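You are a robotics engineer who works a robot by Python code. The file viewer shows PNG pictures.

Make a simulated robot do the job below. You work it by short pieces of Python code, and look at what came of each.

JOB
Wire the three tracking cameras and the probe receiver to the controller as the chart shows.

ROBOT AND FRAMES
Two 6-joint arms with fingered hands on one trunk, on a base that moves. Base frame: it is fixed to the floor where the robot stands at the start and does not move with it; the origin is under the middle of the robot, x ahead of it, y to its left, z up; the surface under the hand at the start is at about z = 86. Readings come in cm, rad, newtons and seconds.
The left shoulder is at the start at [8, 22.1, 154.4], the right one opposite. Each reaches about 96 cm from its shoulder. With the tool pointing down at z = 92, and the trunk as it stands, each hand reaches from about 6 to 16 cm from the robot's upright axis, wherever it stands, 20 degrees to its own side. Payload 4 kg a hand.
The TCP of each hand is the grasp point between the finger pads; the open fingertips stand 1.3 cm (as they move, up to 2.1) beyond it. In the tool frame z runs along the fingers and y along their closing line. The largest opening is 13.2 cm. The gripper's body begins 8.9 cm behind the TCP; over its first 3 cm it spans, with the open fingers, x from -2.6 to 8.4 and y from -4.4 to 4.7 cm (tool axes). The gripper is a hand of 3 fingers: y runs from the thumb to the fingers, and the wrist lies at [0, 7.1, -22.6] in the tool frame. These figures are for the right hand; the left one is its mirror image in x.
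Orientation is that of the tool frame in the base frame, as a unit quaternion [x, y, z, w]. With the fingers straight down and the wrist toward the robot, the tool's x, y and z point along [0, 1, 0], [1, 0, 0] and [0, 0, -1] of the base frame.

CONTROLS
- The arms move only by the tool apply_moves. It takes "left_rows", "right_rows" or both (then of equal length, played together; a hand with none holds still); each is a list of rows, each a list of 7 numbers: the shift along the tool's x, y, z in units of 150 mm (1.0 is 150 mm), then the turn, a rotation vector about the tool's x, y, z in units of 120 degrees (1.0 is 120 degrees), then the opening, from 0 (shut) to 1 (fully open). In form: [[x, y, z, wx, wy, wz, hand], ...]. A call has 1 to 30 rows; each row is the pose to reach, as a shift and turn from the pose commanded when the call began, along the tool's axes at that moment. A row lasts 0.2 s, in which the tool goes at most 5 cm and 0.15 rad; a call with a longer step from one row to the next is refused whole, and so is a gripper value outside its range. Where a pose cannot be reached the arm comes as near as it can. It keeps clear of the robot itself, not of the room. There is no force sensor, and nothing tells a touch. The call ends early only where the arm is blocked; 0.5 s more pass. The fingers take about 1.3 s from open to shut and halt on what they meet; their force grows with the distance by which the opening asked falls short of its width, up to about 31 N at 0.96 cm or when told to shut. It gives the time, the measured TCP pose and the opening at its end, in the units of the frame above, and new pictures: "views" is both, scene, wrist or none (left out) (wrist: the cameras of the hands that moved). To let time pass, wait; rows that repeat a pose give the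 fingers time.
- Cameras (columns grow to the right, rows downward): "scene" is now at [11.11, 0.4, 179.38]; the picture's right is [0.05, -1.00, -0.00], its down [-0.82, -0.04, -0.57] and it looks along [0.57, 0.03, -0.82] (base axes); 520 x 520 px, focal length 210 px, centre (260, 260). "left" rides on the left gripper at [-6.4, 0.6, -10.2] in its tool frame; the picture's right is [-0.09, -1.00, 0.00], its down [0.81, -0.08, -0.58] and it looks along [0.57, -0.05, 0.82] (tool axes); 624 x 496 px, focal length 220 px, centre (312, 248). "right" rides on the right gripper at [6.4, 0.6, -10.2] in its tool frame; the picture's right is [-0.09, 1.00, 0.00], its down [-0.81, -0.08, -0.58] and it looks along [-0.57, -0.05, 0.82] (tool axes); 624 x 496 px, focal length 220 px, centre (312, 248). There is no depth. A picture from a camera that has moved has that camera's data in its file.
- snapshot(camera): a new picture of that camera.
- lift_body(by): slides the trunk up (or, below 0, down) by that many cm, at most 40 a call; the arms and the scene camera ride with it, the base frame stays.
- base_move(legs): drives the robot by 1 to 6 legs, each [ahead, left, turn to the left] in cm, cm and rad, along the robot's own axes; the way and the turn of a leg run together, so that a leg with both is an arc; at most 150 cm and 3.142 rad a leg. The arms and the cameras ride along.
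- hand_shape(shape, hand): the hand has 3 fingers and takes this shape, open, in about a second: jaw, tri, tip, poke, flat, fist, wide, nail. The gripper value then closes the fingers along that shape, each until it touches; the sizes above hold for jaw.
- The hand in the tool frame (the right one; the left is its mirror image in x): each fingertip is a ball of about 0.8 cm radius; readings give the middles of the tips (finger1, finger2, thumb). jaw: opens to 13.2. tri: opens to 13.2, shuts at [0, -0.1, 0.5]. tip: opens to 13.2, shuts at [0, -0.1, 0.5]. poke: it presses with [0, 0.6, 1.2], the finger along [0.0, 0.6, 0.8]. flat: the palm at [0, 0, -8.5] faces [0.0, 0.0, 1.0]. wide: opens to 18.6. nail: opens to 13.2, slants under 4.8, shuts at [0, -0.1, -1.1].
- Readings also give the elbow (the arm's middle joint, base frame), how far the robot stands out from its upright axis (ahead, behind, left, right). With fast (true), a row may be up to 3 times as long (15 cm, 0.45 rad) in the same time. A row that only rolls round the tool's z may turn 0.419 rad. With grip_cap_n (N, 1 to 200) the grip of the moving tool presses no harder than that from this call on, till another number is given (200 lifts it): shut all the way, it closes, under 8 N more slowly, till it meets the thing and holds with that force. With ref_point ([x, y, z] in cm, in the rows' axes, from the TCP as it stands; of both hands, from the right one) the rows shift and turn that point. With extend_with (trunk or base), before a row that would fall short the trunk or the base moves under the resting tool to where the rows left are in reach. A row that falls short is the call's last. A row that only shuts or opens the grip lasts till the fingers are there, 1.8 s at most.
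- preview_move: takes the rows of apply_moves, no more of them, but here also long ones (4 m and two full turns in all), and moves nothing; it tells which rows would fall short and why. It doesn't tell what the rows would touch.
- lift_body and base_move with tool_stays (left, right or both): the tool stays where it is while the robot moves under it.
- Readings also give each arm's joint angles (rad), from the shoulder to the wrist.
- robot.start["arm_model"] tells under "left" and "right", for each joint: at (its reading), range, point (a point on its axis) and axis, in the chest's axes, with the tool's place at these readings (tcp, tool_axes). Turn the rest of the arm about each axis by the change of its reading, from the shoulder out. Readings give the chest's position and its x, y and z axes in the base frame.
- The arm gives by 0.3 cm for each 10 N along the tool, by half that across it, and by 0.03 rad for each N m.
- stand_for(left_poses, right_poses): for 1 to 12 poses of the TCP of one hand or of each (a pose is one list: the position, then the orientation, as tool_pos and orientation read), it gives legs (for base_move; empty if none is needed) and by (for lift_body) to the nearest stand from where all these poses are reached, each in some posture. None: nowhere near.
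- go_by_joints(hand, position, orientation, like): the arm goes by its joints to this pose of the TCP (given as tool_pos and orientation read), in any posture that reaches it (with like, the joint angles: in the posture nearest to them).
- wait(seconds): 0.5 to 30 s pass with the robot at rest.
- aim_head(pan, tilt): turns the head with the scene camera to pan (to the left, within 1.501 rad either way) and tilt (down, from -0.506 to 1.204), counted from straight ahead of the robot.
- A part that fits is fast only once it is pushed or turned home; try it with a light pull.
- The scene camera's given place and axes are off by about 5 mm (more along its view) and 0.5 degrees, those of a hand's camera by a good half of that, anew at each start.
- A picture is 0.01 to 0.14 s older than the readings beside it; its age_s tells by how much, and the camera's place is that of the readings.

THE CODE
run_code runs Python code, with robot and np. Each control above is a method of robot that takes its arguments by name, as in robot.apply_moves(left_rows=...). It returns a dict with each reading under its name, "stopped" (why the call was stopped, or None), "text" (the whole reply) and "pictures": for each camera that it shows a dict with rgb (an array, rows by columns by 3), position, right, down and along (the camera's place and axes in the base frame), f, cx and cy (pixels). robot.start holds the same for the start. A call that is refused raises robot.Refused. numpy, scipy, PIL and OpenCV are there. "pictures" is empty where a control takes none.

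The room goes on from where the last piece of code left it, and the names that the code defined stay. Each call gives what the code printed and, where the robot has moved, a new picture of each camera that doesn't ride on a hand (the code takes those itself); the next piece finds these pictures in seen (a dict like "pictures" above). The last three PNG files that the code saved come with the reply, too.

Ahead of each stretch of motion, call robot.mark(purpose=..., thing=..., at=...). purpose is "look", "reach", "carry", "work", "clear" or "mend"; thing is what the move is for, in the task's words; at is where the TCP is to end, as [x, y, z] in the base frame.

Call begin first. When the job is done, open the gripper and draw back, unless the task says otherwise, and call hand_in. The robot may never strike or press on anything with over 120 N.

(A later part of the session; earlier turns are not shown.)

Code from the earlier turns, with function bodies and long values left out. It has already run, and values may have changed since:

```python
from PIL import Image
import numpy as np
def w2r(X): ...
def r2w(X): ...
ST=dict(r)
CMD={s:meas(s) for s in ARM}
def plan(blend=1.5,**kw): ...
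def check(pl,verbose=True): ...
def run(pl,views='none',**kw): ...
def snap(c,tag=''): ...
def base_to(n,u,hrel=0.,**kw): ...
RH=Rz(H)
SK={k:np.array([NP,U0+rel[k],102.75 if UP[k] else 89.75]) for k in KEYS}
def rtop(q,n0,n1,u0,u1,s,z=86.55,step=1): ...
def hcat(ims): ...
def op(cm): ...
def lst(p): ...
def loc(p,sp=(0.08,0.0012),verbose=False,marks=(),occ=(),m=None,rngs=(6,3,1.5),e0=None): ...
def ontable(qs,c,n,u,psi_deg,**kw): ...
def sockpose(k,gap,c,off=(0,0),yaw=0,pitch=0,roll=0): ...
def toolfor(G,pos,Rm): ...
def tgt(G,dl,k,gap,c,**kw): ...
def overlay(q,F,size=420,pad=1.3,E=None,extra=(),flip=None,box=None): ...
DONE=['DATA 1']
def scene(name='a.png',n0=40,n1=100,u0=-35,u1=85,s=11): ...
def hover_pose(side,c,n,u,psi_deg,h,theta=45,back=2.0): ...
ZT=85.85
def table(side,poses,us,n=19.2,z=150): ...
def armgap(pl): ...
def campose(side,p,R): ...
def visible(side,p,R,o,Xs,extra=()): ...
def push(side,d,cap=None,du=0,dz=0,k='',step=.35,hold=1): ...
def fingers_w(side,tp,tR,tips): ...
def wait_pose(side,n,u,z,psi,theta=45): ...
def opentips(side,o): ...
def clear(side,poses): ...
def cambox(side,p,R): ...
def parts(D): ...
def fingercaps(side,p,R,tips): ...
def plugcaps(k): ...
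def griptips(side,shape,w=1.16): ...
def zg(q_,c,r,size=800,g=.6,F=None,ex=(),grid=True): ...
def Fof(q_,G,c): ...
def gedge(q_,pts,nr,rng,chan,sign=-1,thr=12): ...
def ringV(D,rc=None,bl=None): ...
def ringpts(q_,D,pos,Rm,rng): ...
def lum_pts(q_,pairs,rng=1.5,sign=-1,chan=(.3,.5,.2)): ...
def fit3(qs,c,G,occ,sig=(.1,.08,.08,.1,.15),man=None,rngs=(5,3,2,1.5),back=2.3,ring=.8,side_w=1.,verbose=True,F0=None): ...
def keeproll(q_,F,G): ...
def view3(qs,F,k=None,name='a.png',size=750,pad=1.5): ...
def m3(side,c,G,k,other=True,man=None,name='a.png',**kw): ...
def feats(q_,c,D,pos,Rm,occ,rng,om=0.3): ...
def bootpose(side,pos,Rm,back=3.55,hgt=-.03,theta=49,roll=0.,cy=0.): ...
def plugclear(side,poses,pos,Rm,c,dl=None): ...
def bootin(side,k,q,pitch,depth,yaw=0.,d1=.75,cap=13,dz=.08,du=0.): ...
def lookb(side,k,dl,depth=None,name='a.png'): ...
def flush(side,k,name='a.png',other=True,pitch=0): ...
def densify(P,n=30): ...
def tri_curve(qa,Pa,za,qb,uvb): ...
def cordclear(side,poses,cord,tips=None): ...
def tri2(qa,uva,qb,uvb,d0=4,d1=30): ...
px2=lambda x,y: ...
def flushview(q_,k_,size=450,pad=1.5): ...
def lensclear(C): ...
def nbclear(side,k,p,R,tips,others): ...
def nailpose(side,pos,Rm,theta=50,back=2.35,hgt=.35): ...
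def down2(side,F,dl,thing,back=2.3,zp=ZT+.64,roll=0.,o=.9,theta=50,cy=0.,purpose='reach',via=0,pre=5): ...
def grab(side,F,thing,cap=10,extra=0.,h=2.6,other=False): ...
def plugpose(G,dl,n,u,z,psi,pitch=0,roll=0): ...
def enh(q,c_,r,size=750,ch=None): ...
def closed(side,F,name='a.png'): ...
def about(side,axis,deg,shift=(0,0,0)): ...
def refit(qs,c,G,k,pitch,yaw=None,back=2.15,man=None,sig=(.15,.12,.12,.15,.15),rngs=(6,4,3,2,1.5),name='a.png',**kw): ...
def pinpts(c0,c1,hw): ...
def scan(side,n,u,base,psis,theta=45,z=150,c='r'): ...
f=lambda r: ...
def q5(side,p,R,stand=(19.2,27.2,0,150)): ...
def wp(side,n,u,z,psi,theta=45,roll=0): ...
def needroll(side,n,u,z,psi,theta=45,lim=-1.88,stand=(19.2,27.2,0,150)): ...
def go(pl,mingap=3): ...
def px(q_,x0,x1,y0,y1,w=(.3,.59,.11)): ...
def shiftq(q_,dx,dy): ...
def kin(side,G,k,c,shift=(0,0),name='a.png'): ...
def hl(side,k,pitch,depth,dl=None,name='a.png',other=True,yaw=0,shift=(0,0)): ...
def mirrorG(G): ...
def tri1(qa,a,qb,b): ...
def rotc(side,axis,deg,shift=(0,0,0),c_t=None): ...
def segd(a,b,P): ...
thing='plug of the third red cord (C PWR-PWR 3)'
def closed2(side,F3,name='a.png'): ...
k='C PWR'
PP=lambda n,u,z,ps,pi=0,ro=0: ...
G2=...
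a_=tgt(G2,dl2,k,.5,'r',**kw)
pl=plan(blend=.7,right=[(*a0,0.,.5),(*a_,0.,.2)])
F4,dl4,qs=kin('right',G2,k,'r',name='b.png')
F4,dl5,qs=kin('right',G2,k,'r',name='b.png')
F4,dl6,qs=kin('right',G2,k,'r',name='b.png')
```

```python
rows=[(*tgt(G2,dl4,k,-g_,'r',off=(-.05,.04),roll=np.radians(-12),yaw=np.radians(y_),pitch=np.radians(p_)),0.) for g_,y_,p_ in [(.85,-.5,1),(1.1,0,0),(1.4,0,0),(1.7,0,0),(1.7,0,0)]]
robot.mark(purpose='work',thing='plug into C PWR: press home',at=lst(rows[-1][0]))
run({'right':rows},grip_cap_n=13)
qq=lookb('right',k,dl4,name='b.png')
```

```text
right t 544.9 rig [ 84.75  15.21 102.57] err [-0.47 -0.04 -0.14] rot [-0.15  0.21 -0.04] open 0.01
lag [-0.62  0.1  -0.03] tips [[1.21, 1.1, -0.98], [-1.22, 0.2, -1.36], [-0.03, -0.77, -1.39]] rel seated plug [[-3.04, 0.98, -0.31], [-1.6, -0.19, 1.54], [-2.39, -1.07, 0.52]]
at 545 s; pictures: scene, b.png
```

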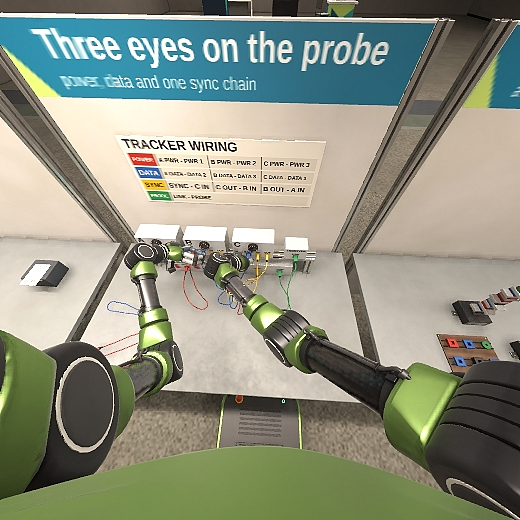

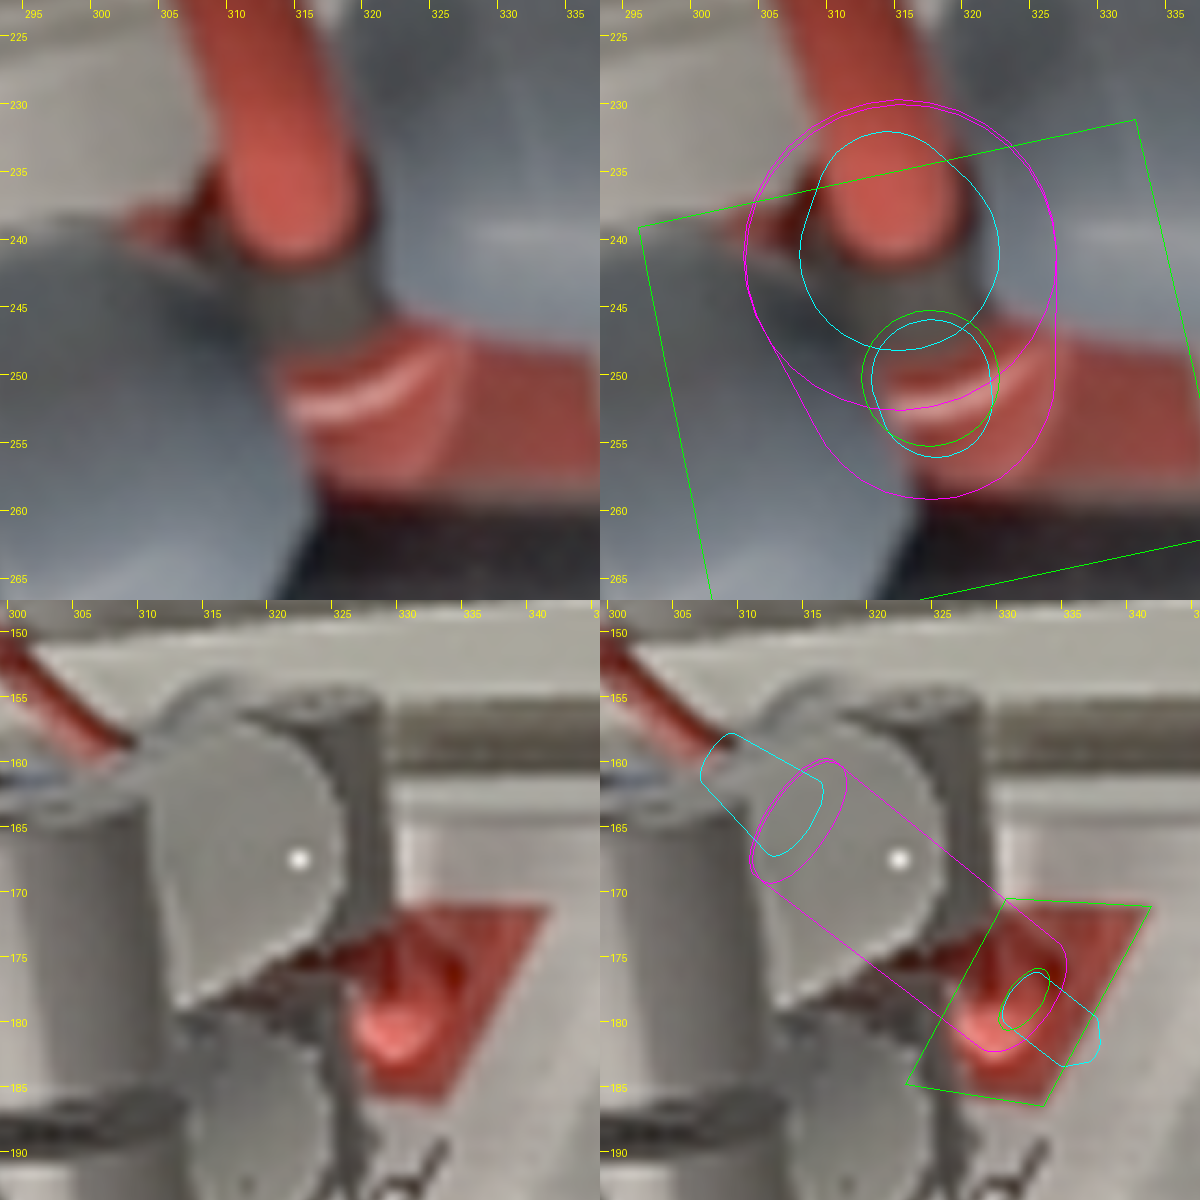

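```python
push('right',-.9,cap=9,k=k,step=.45)
qq=lookb('right',k,dl4,name='b.png')
qS=scene('c.png',40,100,-42,50,11)
hcat([Image.fromarray(qq[0]['rgb']).resize((880,700)),Image.fromarray(qq[1]['rgb']).resize((880,700))]).save('a.png')
```

```text
right t 546.4 rig [ 84.52  15.22 102.62] err [ 0.2  -0.03 -0.09] rot [ 0.29 -0.1  -0.14] open 0.01
lag [0.09 0.04 0.04] tips [[1.22, 1.11, -0.91], [-1.22, 0.2, -1.36], [0.03, -0.6, -1.3]] rel seated plug [[-3.18, 0.94, -0.3], [-1.8, -0.26, 1.61], [-2.56, -0.96, 0.49]]
at 546 s; pictures: scene, b.png, c.png, a.png
```

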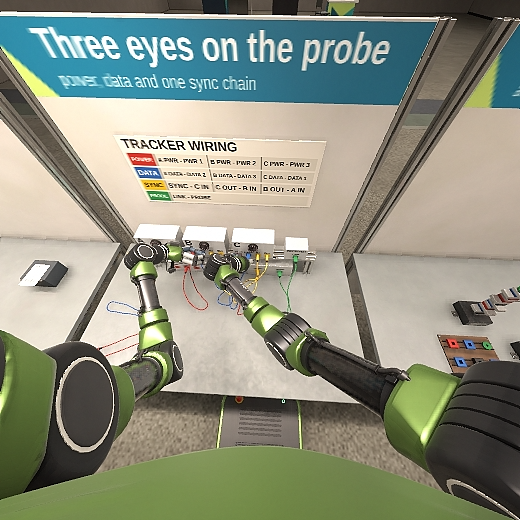

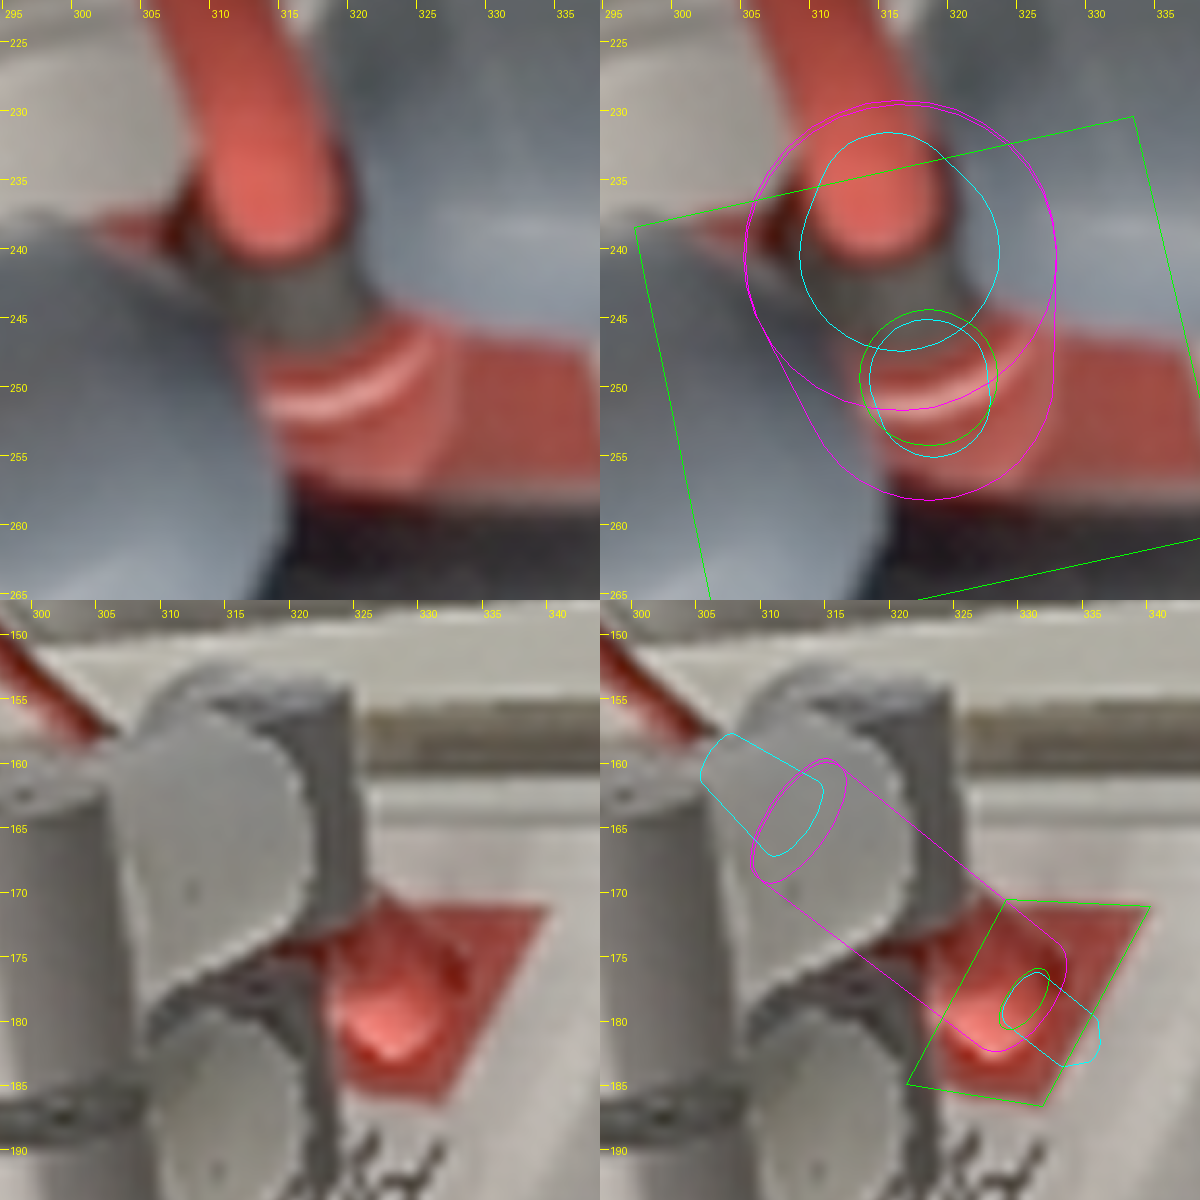

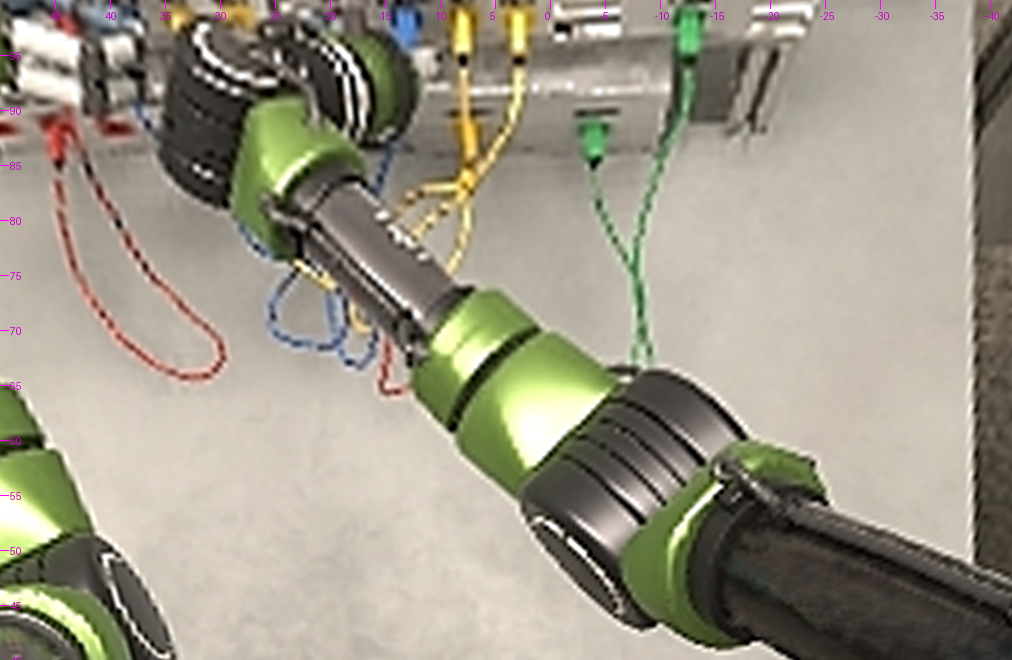

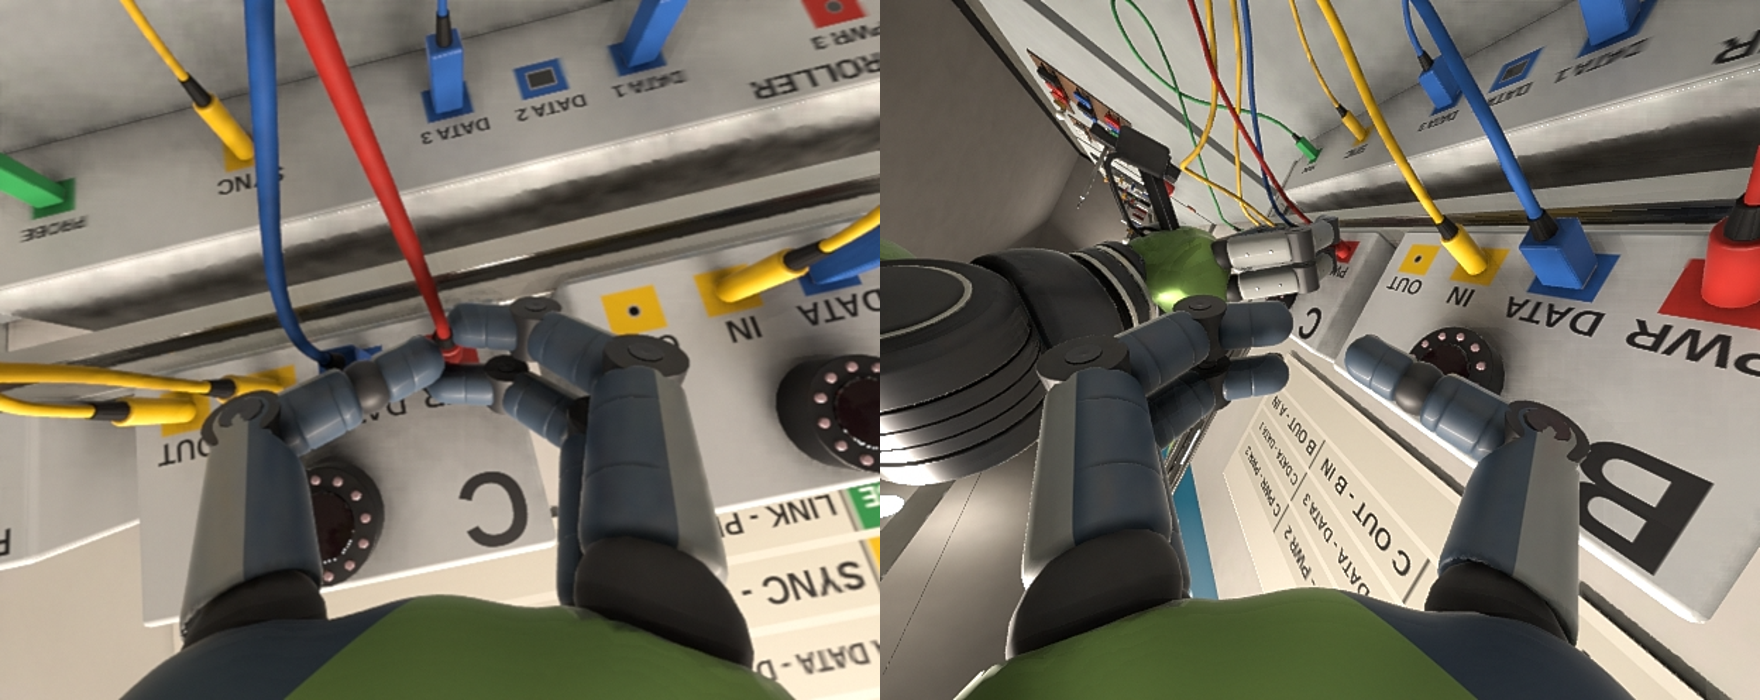

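```python
DONE.append('C PWR'); G_CPWR=G2
p0,R0=CMD['right']; pe,Re=wp('right',60,-20,106,-10,45,5)
wr=[(p0+r2w([-.25,.05,.1]),R0,op(1.1),.3),(p0+r2w([-2.5,0,2.5]),R0,op(1.4),.4),(p0+r2w([-8,-1,8]),R0,op(1.6),.7),(*wp('right',68,2,112,0,47,8),op(1.6),.9),(pe,Re,op(1.6),.9)]
pl=plan(blend=1.5,right=wr); print([f(nbclear('right',k,p,R,opentips('right',o*13.2),['C DATA'])) for p,R,o in pl['right'][:7]])
robot.mark(purpose='clear',thing='plug in C PWR',at=lst(pe))
go(pl)
ql=loc(snap('left'),sp=(.15,.002)); qr=loc(snap('right'),sp=(.15,.002)); qS=scene('c.png',44,96,-30,48,14)
hcat([Image.fromarray(qr['rgb']).resize((1130,900)),flushview(ql,'C PWR')]).save('a.png')
```

```text
[[0.07, 0.97, 2.96], [0.05, 1.11, 3.01], [0.63, 1.68, 3.2], [1.78, 2.72, 3.65], [3.31, 4.23, 4.57], [5.34, 6.12, 6.01], [7.73, 8.14, 7.96]]
right rows 19 min margin [ 1.02  0.74  0.32  1.94 -0.02  2.41] max step 0.13 end q [-0.31 -0.42  0.    2.24 -0.67 -1.74 -0.46]
at 546 s; pictures: c.png, a.png
```

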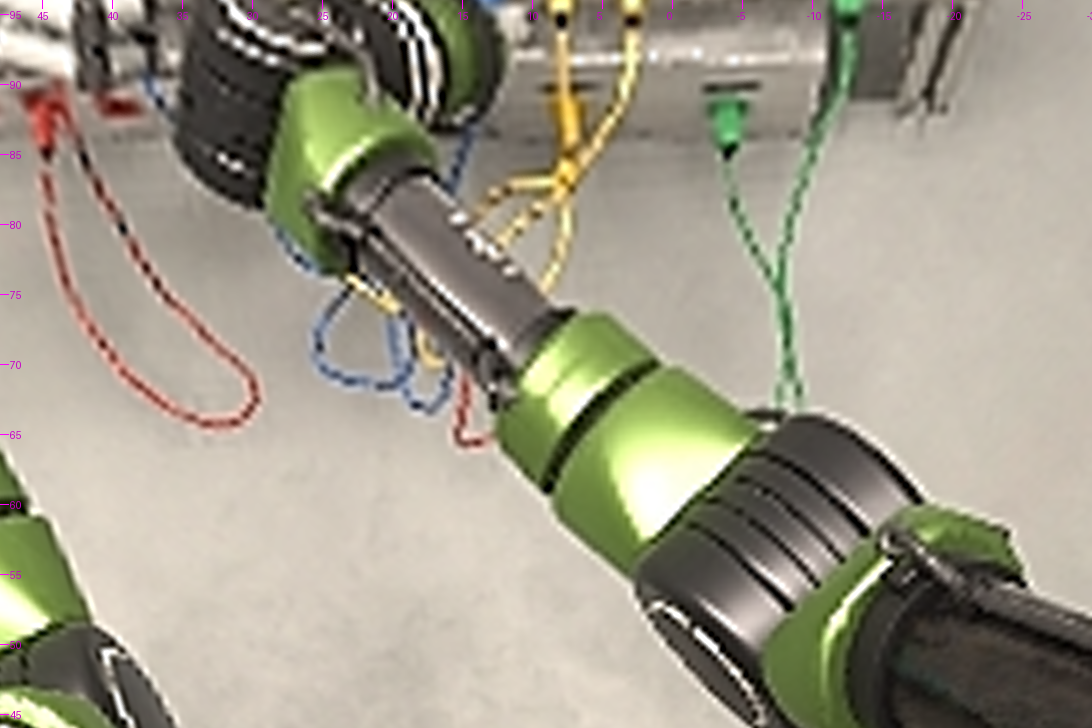

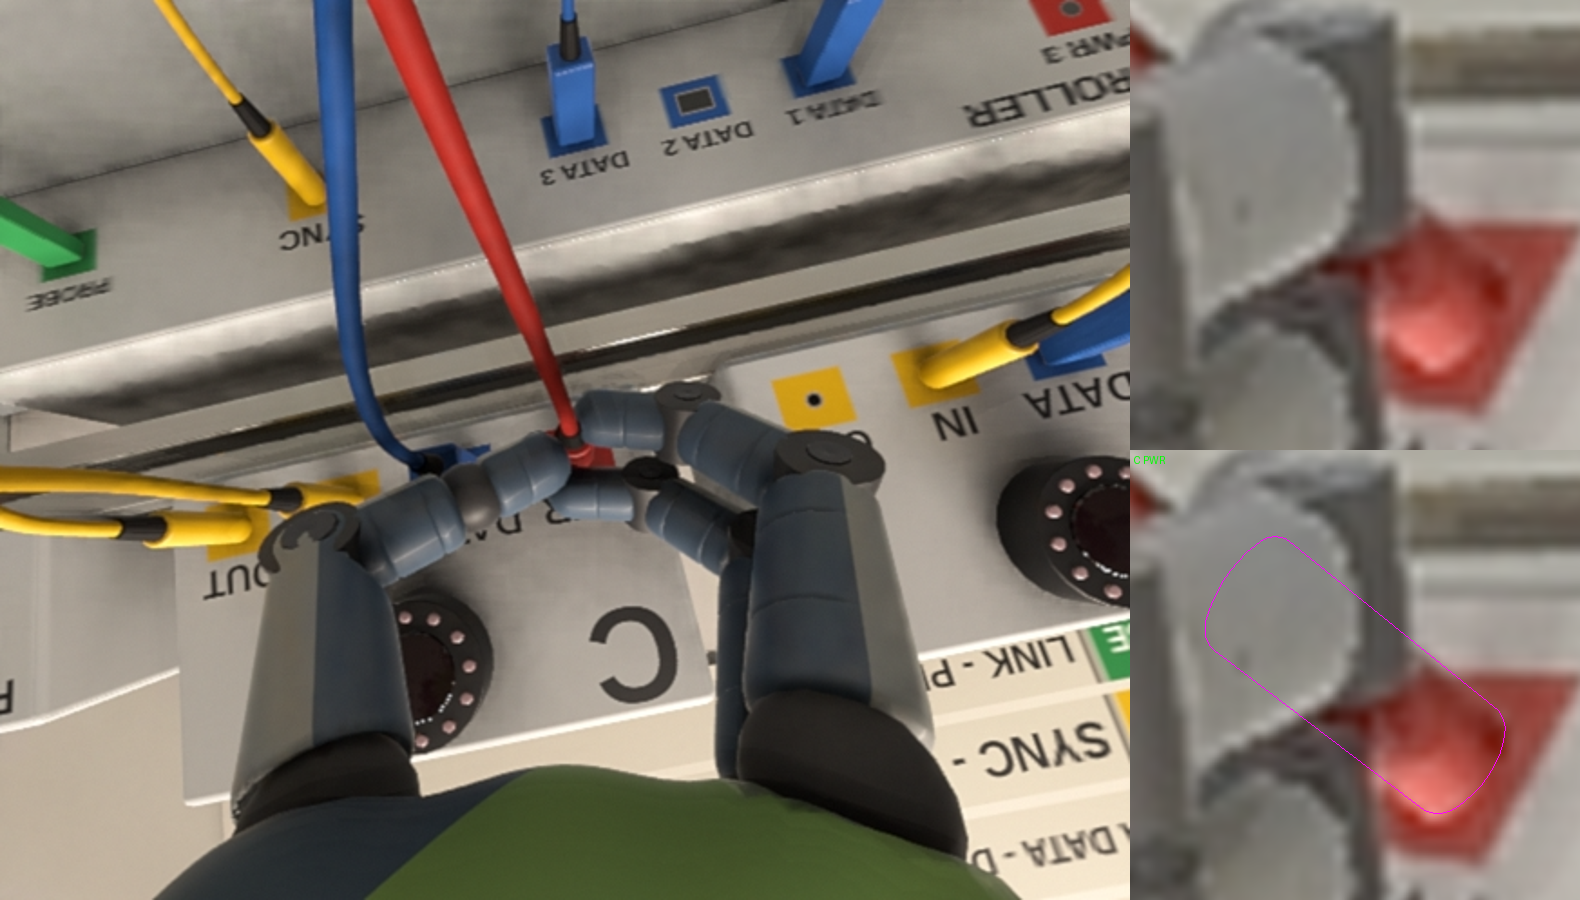

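```python
pe,Re=wp('right',62,-24,105,-10,48,5)
wr=[(p0+r2w([-.25,.05,.1]),R0,op(1.1),.3),(p0+r2w([-2.5,0,2.5]),R0,op(1.4),.4),(*wp('right',76.5,14,109.5,18,55,0),op(1.6),.7),(*wp('right',69,1,111,12,57,12),op(1.6),.9),(pe,Re,op(1.6),.9)]
pl=plan(blend=1.5,right=wr)
robot.mark(purpose='clear',thing='plug in C PWR',at=lst(pe))
if go(pl):
    ql=loc(snap('left'),sp=(.15,.002)); qr=loc(snap('right'),sp=(.15,.002)); qS=scene('c.png',44,96,-30,48,14)
    hcat([Image.fromarray(qr['rgb']).resize((1130,900)),flushview(ql,'C PWR')]).save('a.png')
```

```text
right rows 20 min margin [1.05 0.74 0.37 1.96 0.32 2.47] max step 0.15 end q [-0.13 -0.42  0.    2.19 -0.66 -1.56 -0.54]
arm gap 4.9
right t 552.0 rig [ 62.55 -24.72 104.87] err [-0.3  -0.26  0.01] rot [ 0.23 -0.16 -0.3 ] open 1.57
at 552 s; pictures: scene, c.png, a.png
```

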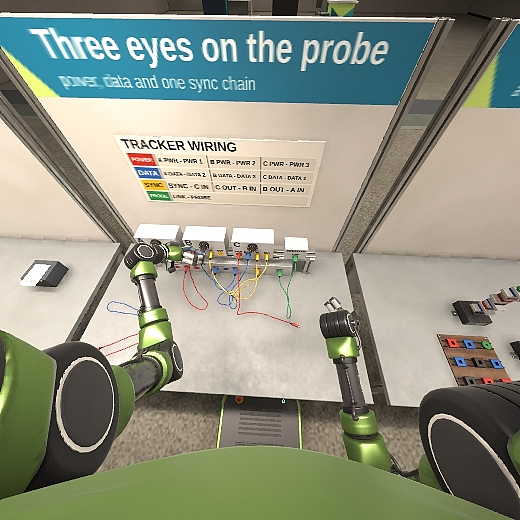

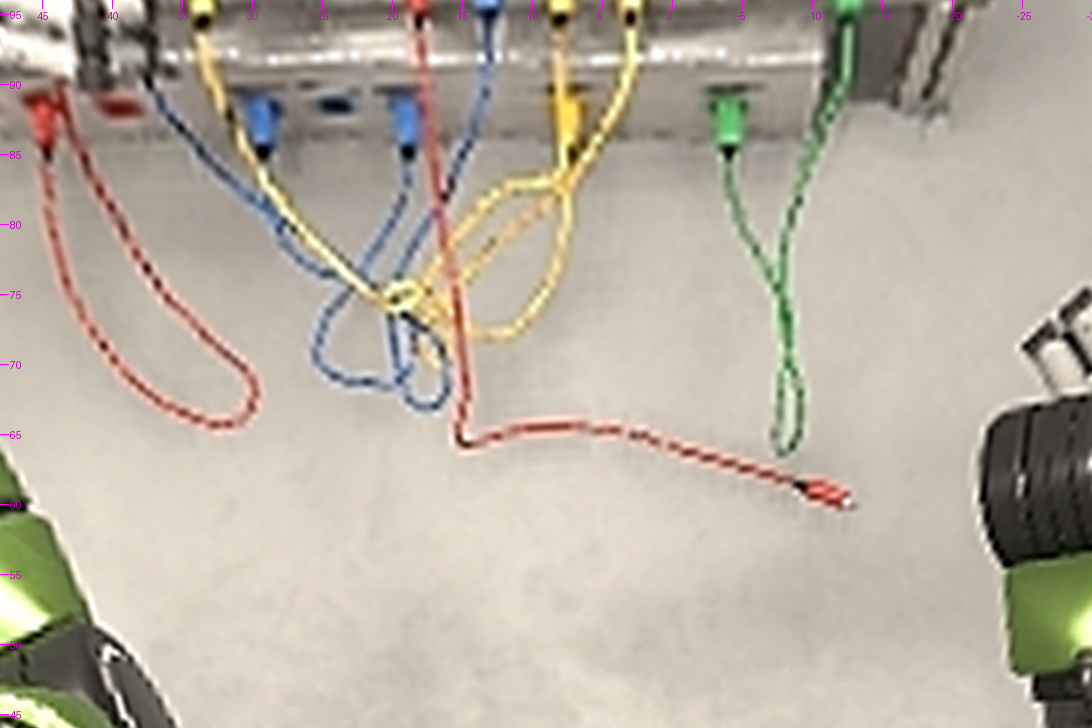

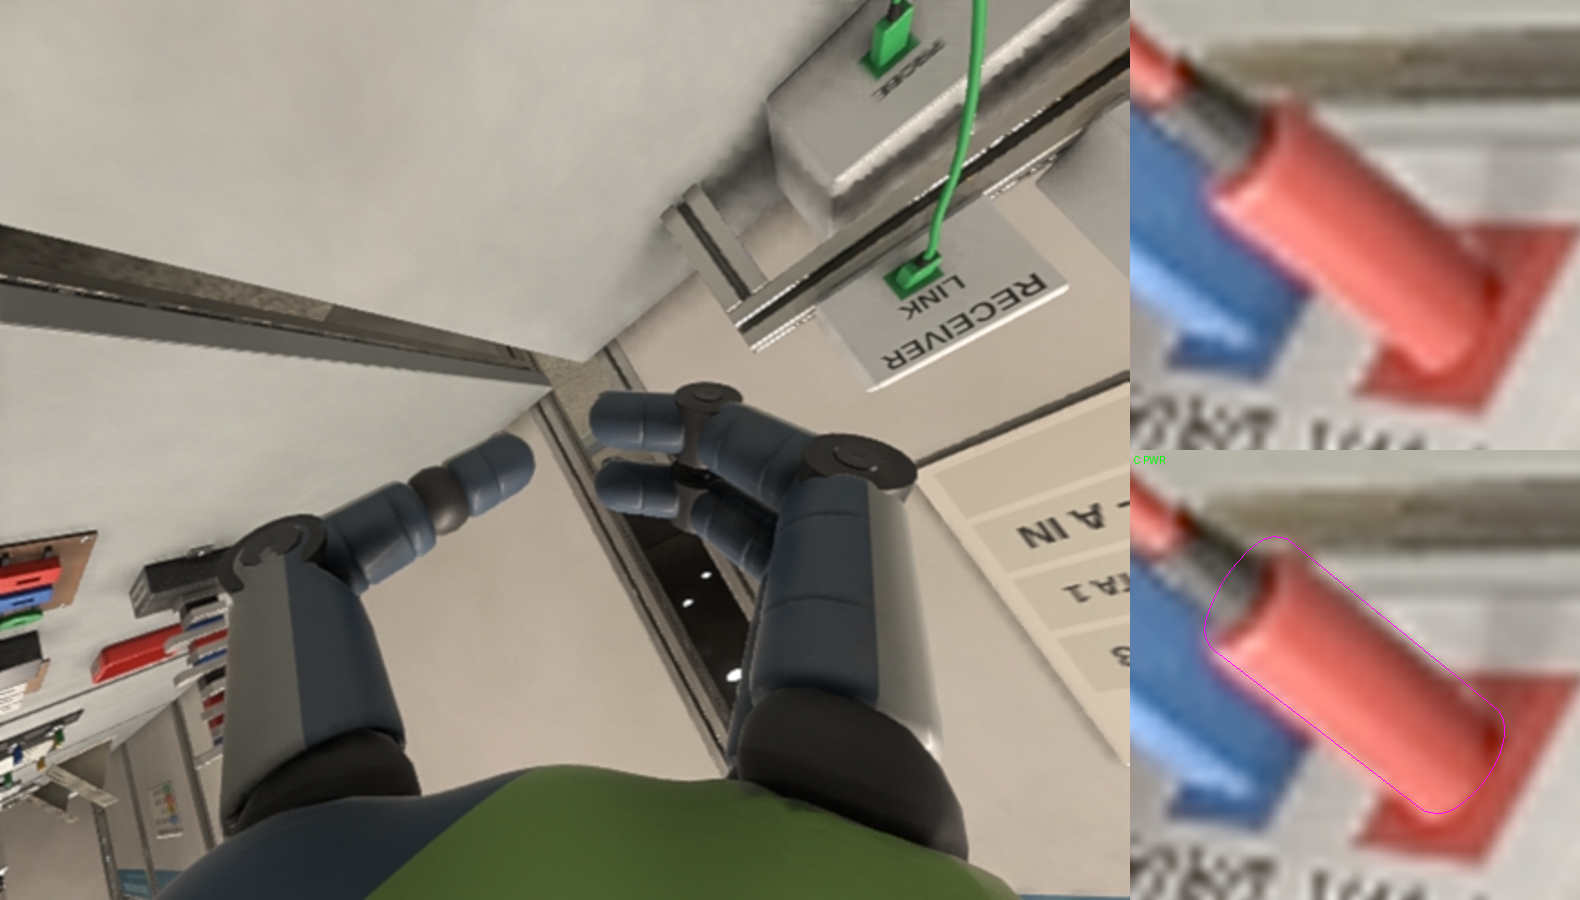

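```python
k='PWR 3'
GL=mirrorG(G_CPWR)
for z in (157.5,155.5,152,149):
    print('z',z)
    table('right',[wp('right',61,-10.2,86.7,-104,43,5),wp('right',67.5,37.5,86.9,18,43,3),toolfor(G_CPWR,*sockpose(k,0,'r',roll=np.radians(5)))],[10,16,22,28],n=18.9,z=z)
    table('left',[wp('left',61,-10.2,86.7,-116,43,-5),wp('left',67.5,37.5,86.9,8,43,-3),toolfor(GL,*sockpose(k,0,'r',roll=np.radians(5)))],[2.6],n=18.9,z=z)
tips=np.array([[1.21,1.1,-.98],[-1.19,.26,-1.26],[-.02,-.76,-1.34]])
for side,Gx,tp in (('right',G_CPWR,tips),('left',GL,tips*[-1,1,1])):
    for ro in (-10,0,10,20):
        p_,R_=toolfor(Gx,*sockpose(k,-.92,'r',roll=np.radians(ro))); print(side,ro,f(nbclear(side,k,p_,R_,tp,['PWR 2'])),'cam z',(cambox(side,p_,R_)[:,2].min()-ZT).round(1))
```

```text
z 157.5
right 18.9 10 157.5 ['0.18[0.0 -1.8 1.3|0.9]', 'far', 'far']
right 18.9 16 157.5 ['0.16[-0.1 -1.8 1.2|1.0]', 'far', 'far']
right 18.9 22 157.5 ['0.17[-0.2 -1.8 1.0|1.0]', '0.30[-0.7 -1.3 0.1|0.6]', 'far']
right 18.9 28 157.5 ['0.20[-0.2 -1.8 0.9|1.0]', '0.61[-0.7 -1.3 -0.0|0.9]', '-0.07[-0.9 -0.9 0.1|0.3]']
left 18.9 2.6 157.5 ['0.49[0.4 -0.6 -2.5|1.1]', '1.00[-0.7 -1.0 -0.6|1.4]', '0.74[-0.6 -0.6 -1.0|1.1]']
z 155.5
right 18.9 10 155.5 ['0.10[0.0 -1.9 1.3|1.0]', 'far', 'far']
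right 18.9 16 155.5 ['0.09[-0.1 -1.9 1.1|1.1]', 'far', 'far']
right 18.9 22 155.5 ['0.10[-0.2 -1.9 1.0|1.1]', '0.47[-0.7 -1.4 0.0|0.8]', 'far']
right 18.9 28 155.5 ['0.13[-0.2 -1.9 0.9|1.1]', '0.61[-0.7 -1.4 -0.1|1.1]', '0.28[-0.8 -1.0 -0.1|0.6]']
left 18.9 2.6 155.5 ['0.53[0.4 -0.7 -2.5|1.2]', '0.95[-0.7 -1.1 -0.6|1.5]', '0.83[-0.6 -0.6 -1.1|1.2]']
z 152
right 18.9 10 152 ['-0.03[0.0 -2.0 1.3|1.2]', 'far', 'far']
right 18.9 16 152 ['-0.03[-0.1 -2.0 1.1|1.3]', '0.33[-0.7 -1.4 0.1|0.7]', 'far']
right 18.9 22 152 ['-0.02[-0.2 -2.0 1.0|1.3]', '0.52[-0.7 -1.5 -0.1|1.0]', '0.17[-0.8 -1.1 -0.0|0.5]']
right 18.9 28 152 ['0.01[-0.3 -2.0 0.8|1.3]', '0.52[-0.7 -1.5 -0.2|1.2]', '0.53[-0.7 -1.2 -0.2|0.9]']
left 18.9 2.6 152 ['0.59[0.3 -0.8 -2.4|1.3]', '0.87[-0.6 -1.1 -0.7|1.6]', '0.98[-0.5 -0.7 -1.2|1.3]']
z 149
right 18.9 10 149 ['-0.12[0.0 -2.1 1.3|1.3]', 'far', 'far']
right 18.9 16 149 ['-0.13[-0.1 -2.1 1.1|1.4]', '0.47[-0.7 -1.5 -0.0|0.9]', 'far']
right 18.9 22 149 ['-0.11[-0.2 -2.1 1.0|1.4]', '0.43[-0.7 -1.6 -0.1|1.1]', '0.42[-0.7 -1.2 -0.1|0.7]']
right 18.9 28 149 ['-0.08[-0.3 -2.1 0.8|1.4]', '0.44[-0.7 -1.6 -0.2|1.3]', '0.68[-0.7 -1.3 -0.3|1.0]']
left 18.9 2.6 149 ['0.63[0.3 -0.9 -2.4|1.4]', '0.80[-0.6 -1.2 -0.7|1.7]', '1.09[-0.5 -0.8 -1.2|1.4]']
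right -10 [0.83, 0.86, 12.46] cam z 4.9
right 0 [1.12, 0.86, 12.12] cam z 4.6
right 10 [1.51, 0.86, 11.56] cam z 4.2
right 20 [1.96, 0.86, 11.28] cam z 3.8
left -10 [-1.06, 0.86, 12.03] cam z 4.2
left 0 [-0.19, 0.86, 11.8] cam z 4.6
left 10 [0.6, 0.86, 11.47] cam z 4.9
left 20 [1.31, 0.86, 11.26] cam z 5.2
at 552 s; pictures: none, as the robot has not moved
```

```python
thing='other plug of the third red cord (C PWR-PWR 3)'
pL,RL=wait_pose('left',72,30,109,-72,63)
robot.mark(purpose='clear',thing='left hand away from the cameras',at=lst(pL))
if go(plan(blend=1.,left=[(pL,RL,op(2),.7)])):
    robot.mark(purpose='reach',thing=thing,at=lst(r2w([61,-10,88])))
    base_to(18.9,31.5)
    qS=scene('c.png',40,96,-25,85,12); print(ST['chest position'],[w2r(CMD[s][0]).round(1) for s in CMD])
    ql=loc(snap('left'),sp=(.3,.004),verbose=True); qr=loc(snap('right'),sp=(.3,.004),verbose=True)
    hcat([Image.fromarray(ql['rgb']).resize((880,700)),Image.fromarray(qr['rgb']).resize((880,700))]).save('a.png')
```

```text
left rows 4 min margin [1.32 1.17 0.78 2.11 0.75 0.47] max step 0.07 end q [ 0.54  0.02  0.    1.79  0.75 -1.26 -2.53]
arm gap 33.8
left t 553.4 rig [ 72.93  29.21 108.91] err [ 0.35 -0.02 -0.22] rot [ 0.15  0.14 -0.05] open 1.95
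base [19.  31.4  0. ] -0.03 None
[26.34, 26.31, 155.52] [array([ 72.7,  58.6, 108.9]), array([ 62.5,   4.6, 104.9])]
loc left 415 9 pts 340 e [ 0.13  0.07 -0.14] [-0.13  0.08  0.07] sd [0.041 0.018 0.02 ] bias -0.03 rms 0.15
loc right 416 11 pts 389 e [ 0.08 -0.04 -0.09] [-0.04 -0.04  0.09] sd [0.022 0.04  0.043] bias -0.15 rms 0.25
at 555 s; pictures: scene, c.png, a.png
```

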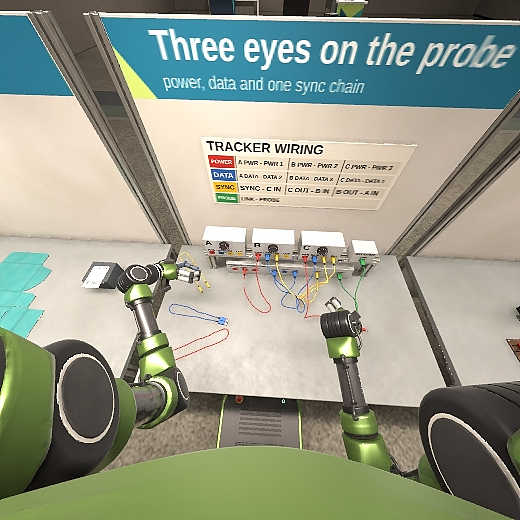

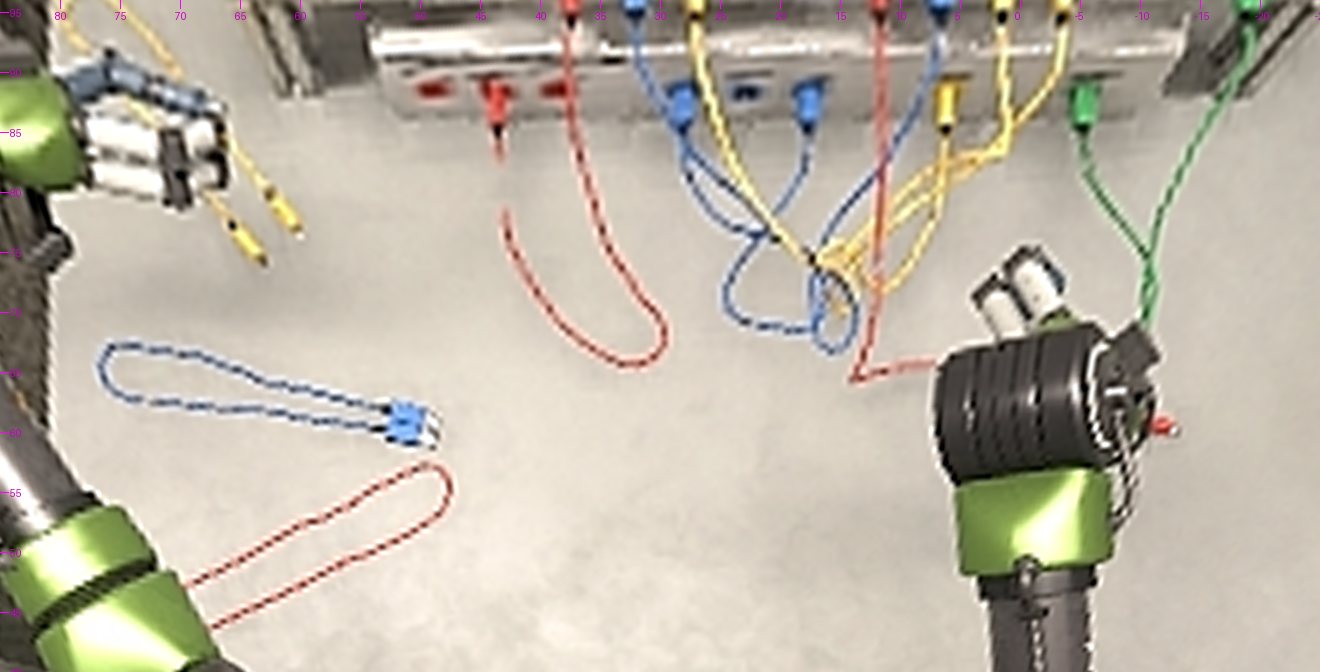

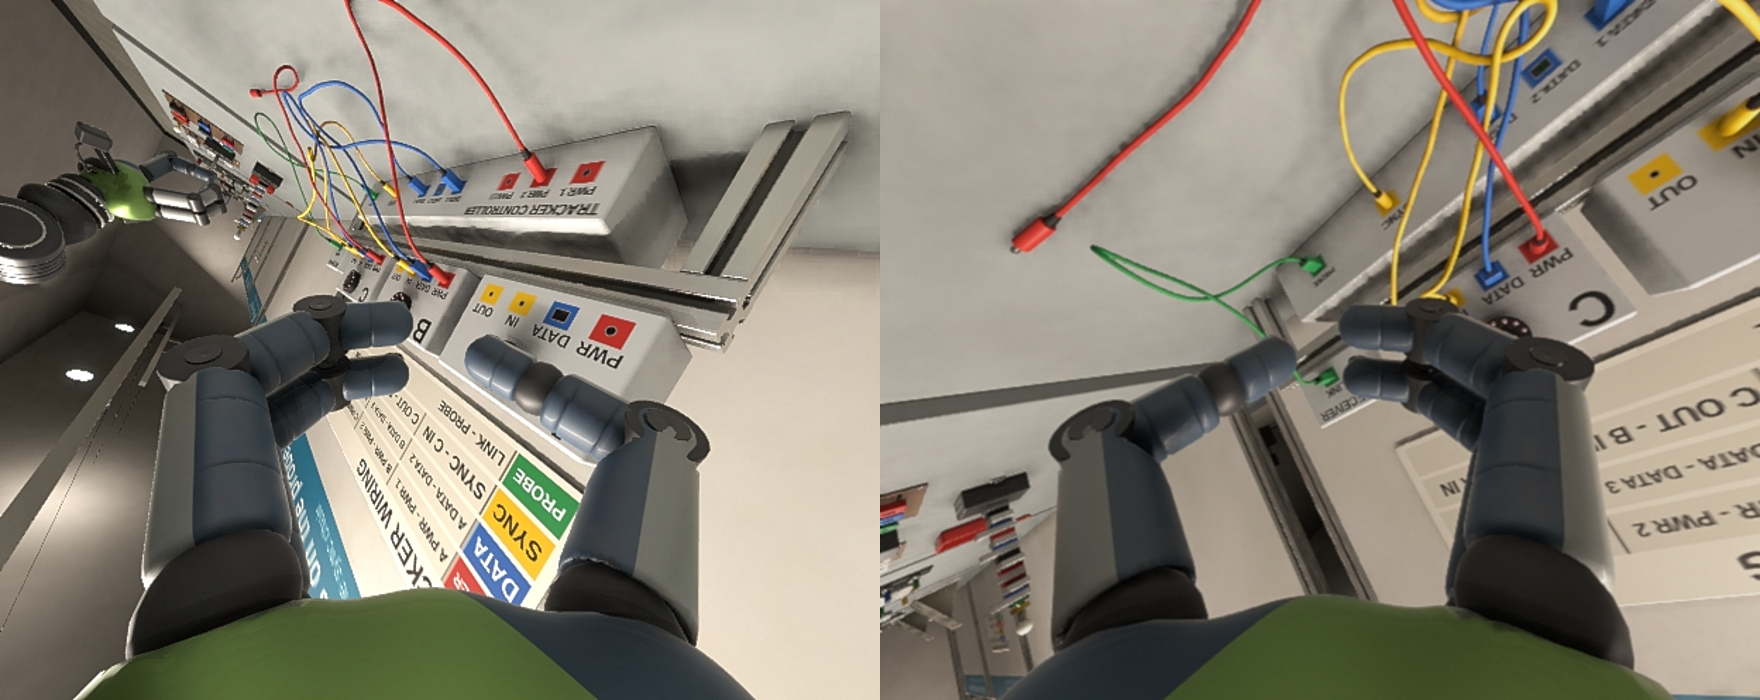

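```python
s_=624/880
uvb=np.array([(528,152),(510,125),(495,100),(480,72),(460,45),(440,25),(420,12),(400,0)])*s_
print('PWR2 strand\n',tri_curve(qS,[(82,43.3),(78,42.9),(75,42.3),(72,40.8),(70,39.3),(68.5,37.9)],86.4,ql,uvb).round(2))
uvb=np.array([(432,268),(412,245),(398,210),(388,160),(380,110),(370,65),(355,25),(348,5)])*s_
print('rising strand\n',tri_curve(qS,[(92,37.5),(87,37.2),(83,36.6),(79,35.4),(75,33.8),(72,31.4)],86.4,ql,uvb).round(2))
print('green tip',tri1(qr,np.array([1093-880,246])*s_,ql,np.array([259,114])*s_))
F=ontable([qr],'r',60.7,-11,-110,rngs=(10,6,4,3,2,1.5))
hcat([overlay(qr,F,600,pad=2.2,E=F['E'][0]),rtop(ql,62,88,30,48,23,z=86.07,step=2)]).save('a.png')
```

```text
PWR2 strand
 [[80.43 42.99 89.2   0.17]
 [76.86 42.67 88.6   0.1 ]
 [74.2  42.13 88.05  0.3 ]
 [71.48 40.7  87.55  0.17]
 [69.55 39.23 87.45  0.28]
 [68.31 37.88 86.85  7.17]]
rising strand
 [[ 81.52  36.74 102.1    0.24]
 [ 78.34  36.56 100.5    0.35]
 [ 76.12  36.13  98.45   0.24]
 [ 74.09  35.16  95.7    0.33]
 [ 72.07  33.75  92.45   0.3 ]
 [ 70.55  31.45  89.6    0.21]]
green tip (array([62.63, -7.56, 89.99]), 0.11)
r mid [ 61.   -11.06  86.43] ypr [-108.6   -0.1    0. ] sd [0.01 0.02 0.01] [0.4 0.3 0.1] n [91] rms 0.18 bias [-0.1  -0.35] bw 0.74
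at 555 s; pictures: a.png
```

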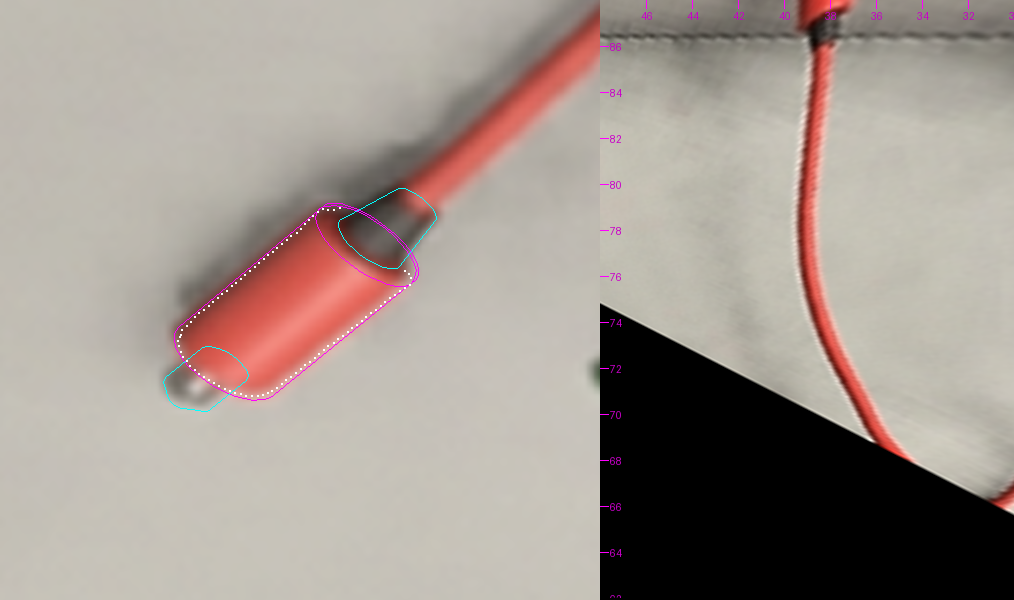

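```python
hcat([zg(ql,(205,115),70,800),zg(qr,(235,200),95,800)]).save('a.png')
p_,R_=wp('right',61.3,-10.2,86.7,-103,43,5); C=fingercaps('right',p_,R_,opentips('right',1.1))
for i in range(3): print(i,[tuple((C[C[:,4]==i][j,:3]@RH).round(1)) for j in (0,6,13,20)])
print((cambox('right',p_,R_)@RH).round(1))
```

```text
0 [(np.float64(62.8), np.float64(-10.7), np.float64(86.9)), (np.float64(64.4), np.float64(-11.3), np.float64(88.2)), (np.float64(66.0), np.float64(-10.0), np.float64(91.1)), (np.float64(64.9), np.float64(-6.1), np.float64(93.3))]
1 [(np.float64(61.2), np.float64(-11.9), np.float64(88.2)), (np.float64(62.8), np.float64(-12.5), np.float64(89.6)), (np.float64(64.4), np.float64(-11.2), np.float64(92.5)), (np.float64(63.3), np.float64(-7.3), np.float64(94.7))]
2 [(np.float64(59.9), np.float64(-9.7), np.float64(86.5)), (np.float64(58.8), np.float64(-7.8), np.float64(86.9)), (np.float64(57.4), np.float64(-5.0), np.float64(87.9)), (np.float64(59.8), np.float64(-3.5), np.float64(91.8))]
[[65.6 -0.1 88.7]
 [68.9 -2.5 90.3]
 [66.5  1.6 89.3]
 [69.8 -0.8 91. ]]
at 555 s; pictures: a.png
```

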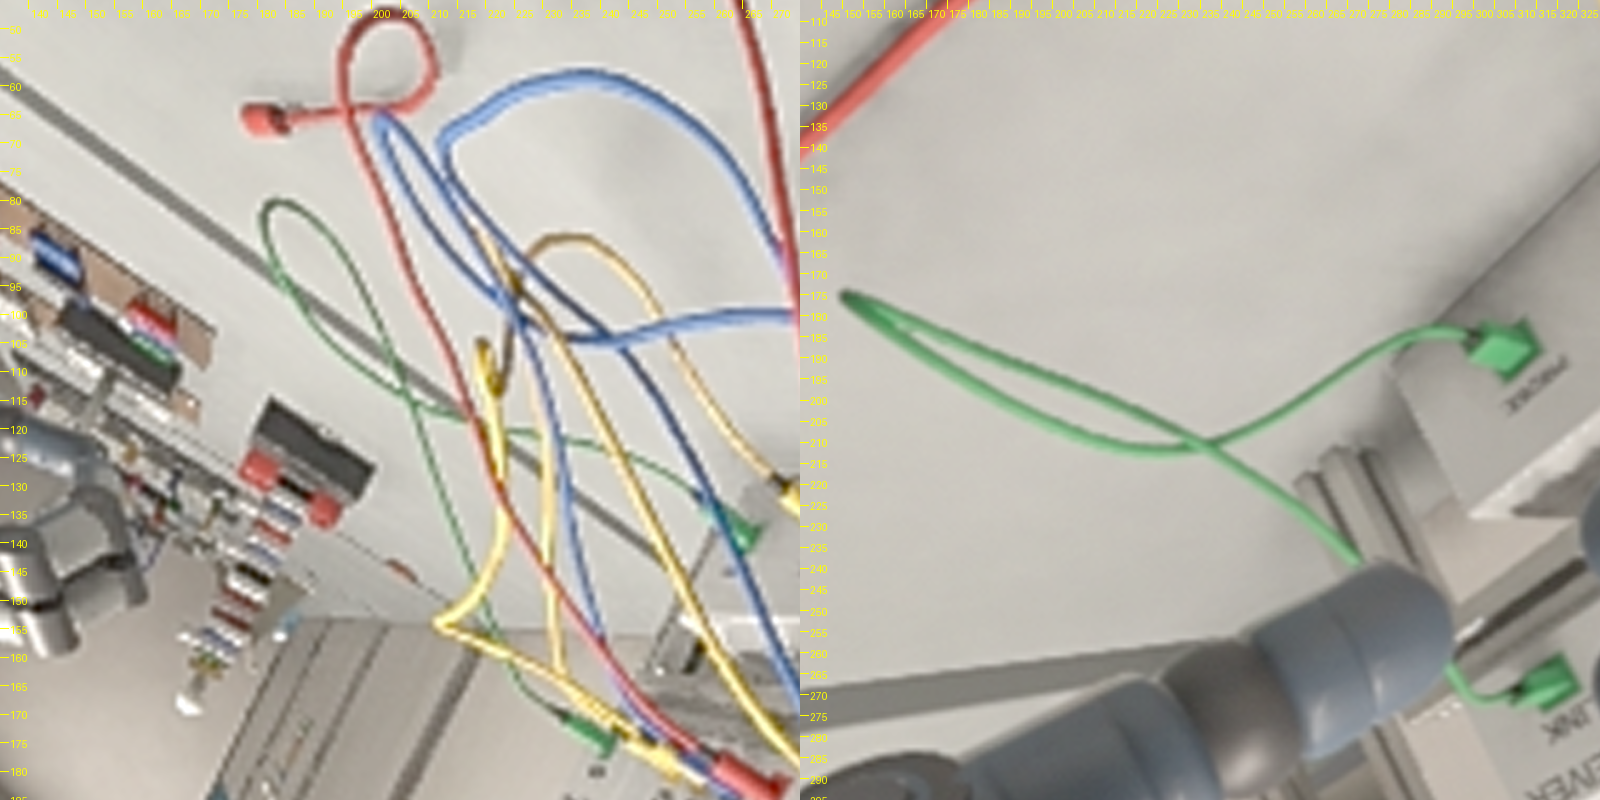

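```python
pL,RL=wait_pose('left',79,52,97,-76,63)
pR,RR=toolfor(G_CPWR,*sockpose(k,.3,'r',roll=np.radians(3))); pos_,Rm_=sockpose(k,.3,'r'); Xs=[r2w(SK[k]),pos_+Rm_[:,0]*.5,pos_,pos_-Rm_[:,0]*.6]
qv=campose('left',pL,RL); OB=np.vstack(plugcaps('PWR 2'))
print(w2r(qv['position']).round(1),visible('left',pL,RL,2,Xs,fingers_w('right',pR,RR,opentips('right',.6))),[round(float((segd(qv['position'],X,OB[:,:3])-OB[:,3]).min()),2) for X in Xs])
ph,Rh=hover_pose('right','r',61.0,-11.06,-102.6,2.4,theta=43,back=2.35)
wr=[(*wp('right',60,-2,100,-45,47,20),op(1.6),1.),(*wp('right',59.5,-8,94,-88,43,20),op(1.6),.9),(ph+r2w([-.5,0,1.2]),Rh,op(1.6),.7),(ph,Rh,op(1.6),.4)]
pl=plan(blend=1.2,right=wr,left=[(*wait_pose('left',76,54,101,-76,63),op(2),.6),(pL,RL,op(2),.5)]); print(check(pl),armgap(pl),clear('left',pl['left'][::3]))
```

```text
[72.7 61.5 96.6] ([[332.0, 179.0], [327.0, 175.0], [324.0, 173.0], [321.0, 170.0]], [14.6, 10.6, 8.1, 6.2]) [0.81, 0.93, 1.1, 1.18]
right rows 18 min margin [1.64 0.73 0.38 2.22 0.01 2.28] max step 0.13 end q [ 0.23  0.23  0.    1.08 -0.31 -1.97  0.72]
left rows 18 min margin [1.34 1.18 0.79 2.04 0.76 0.29] max step 0.04 end q [ 0.31  0.17  0.    1.26  0.82 -0.87 -2.71]
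True 33.3 ('max n', [76.8, 78.0, 79.4, 80.7, 82.2, 83.7], 'min z', [21.44, 19.43, 16.94, 14.47, 12.35, 10.4])
at 555 s; pictures: none, as the robot has not moved
```

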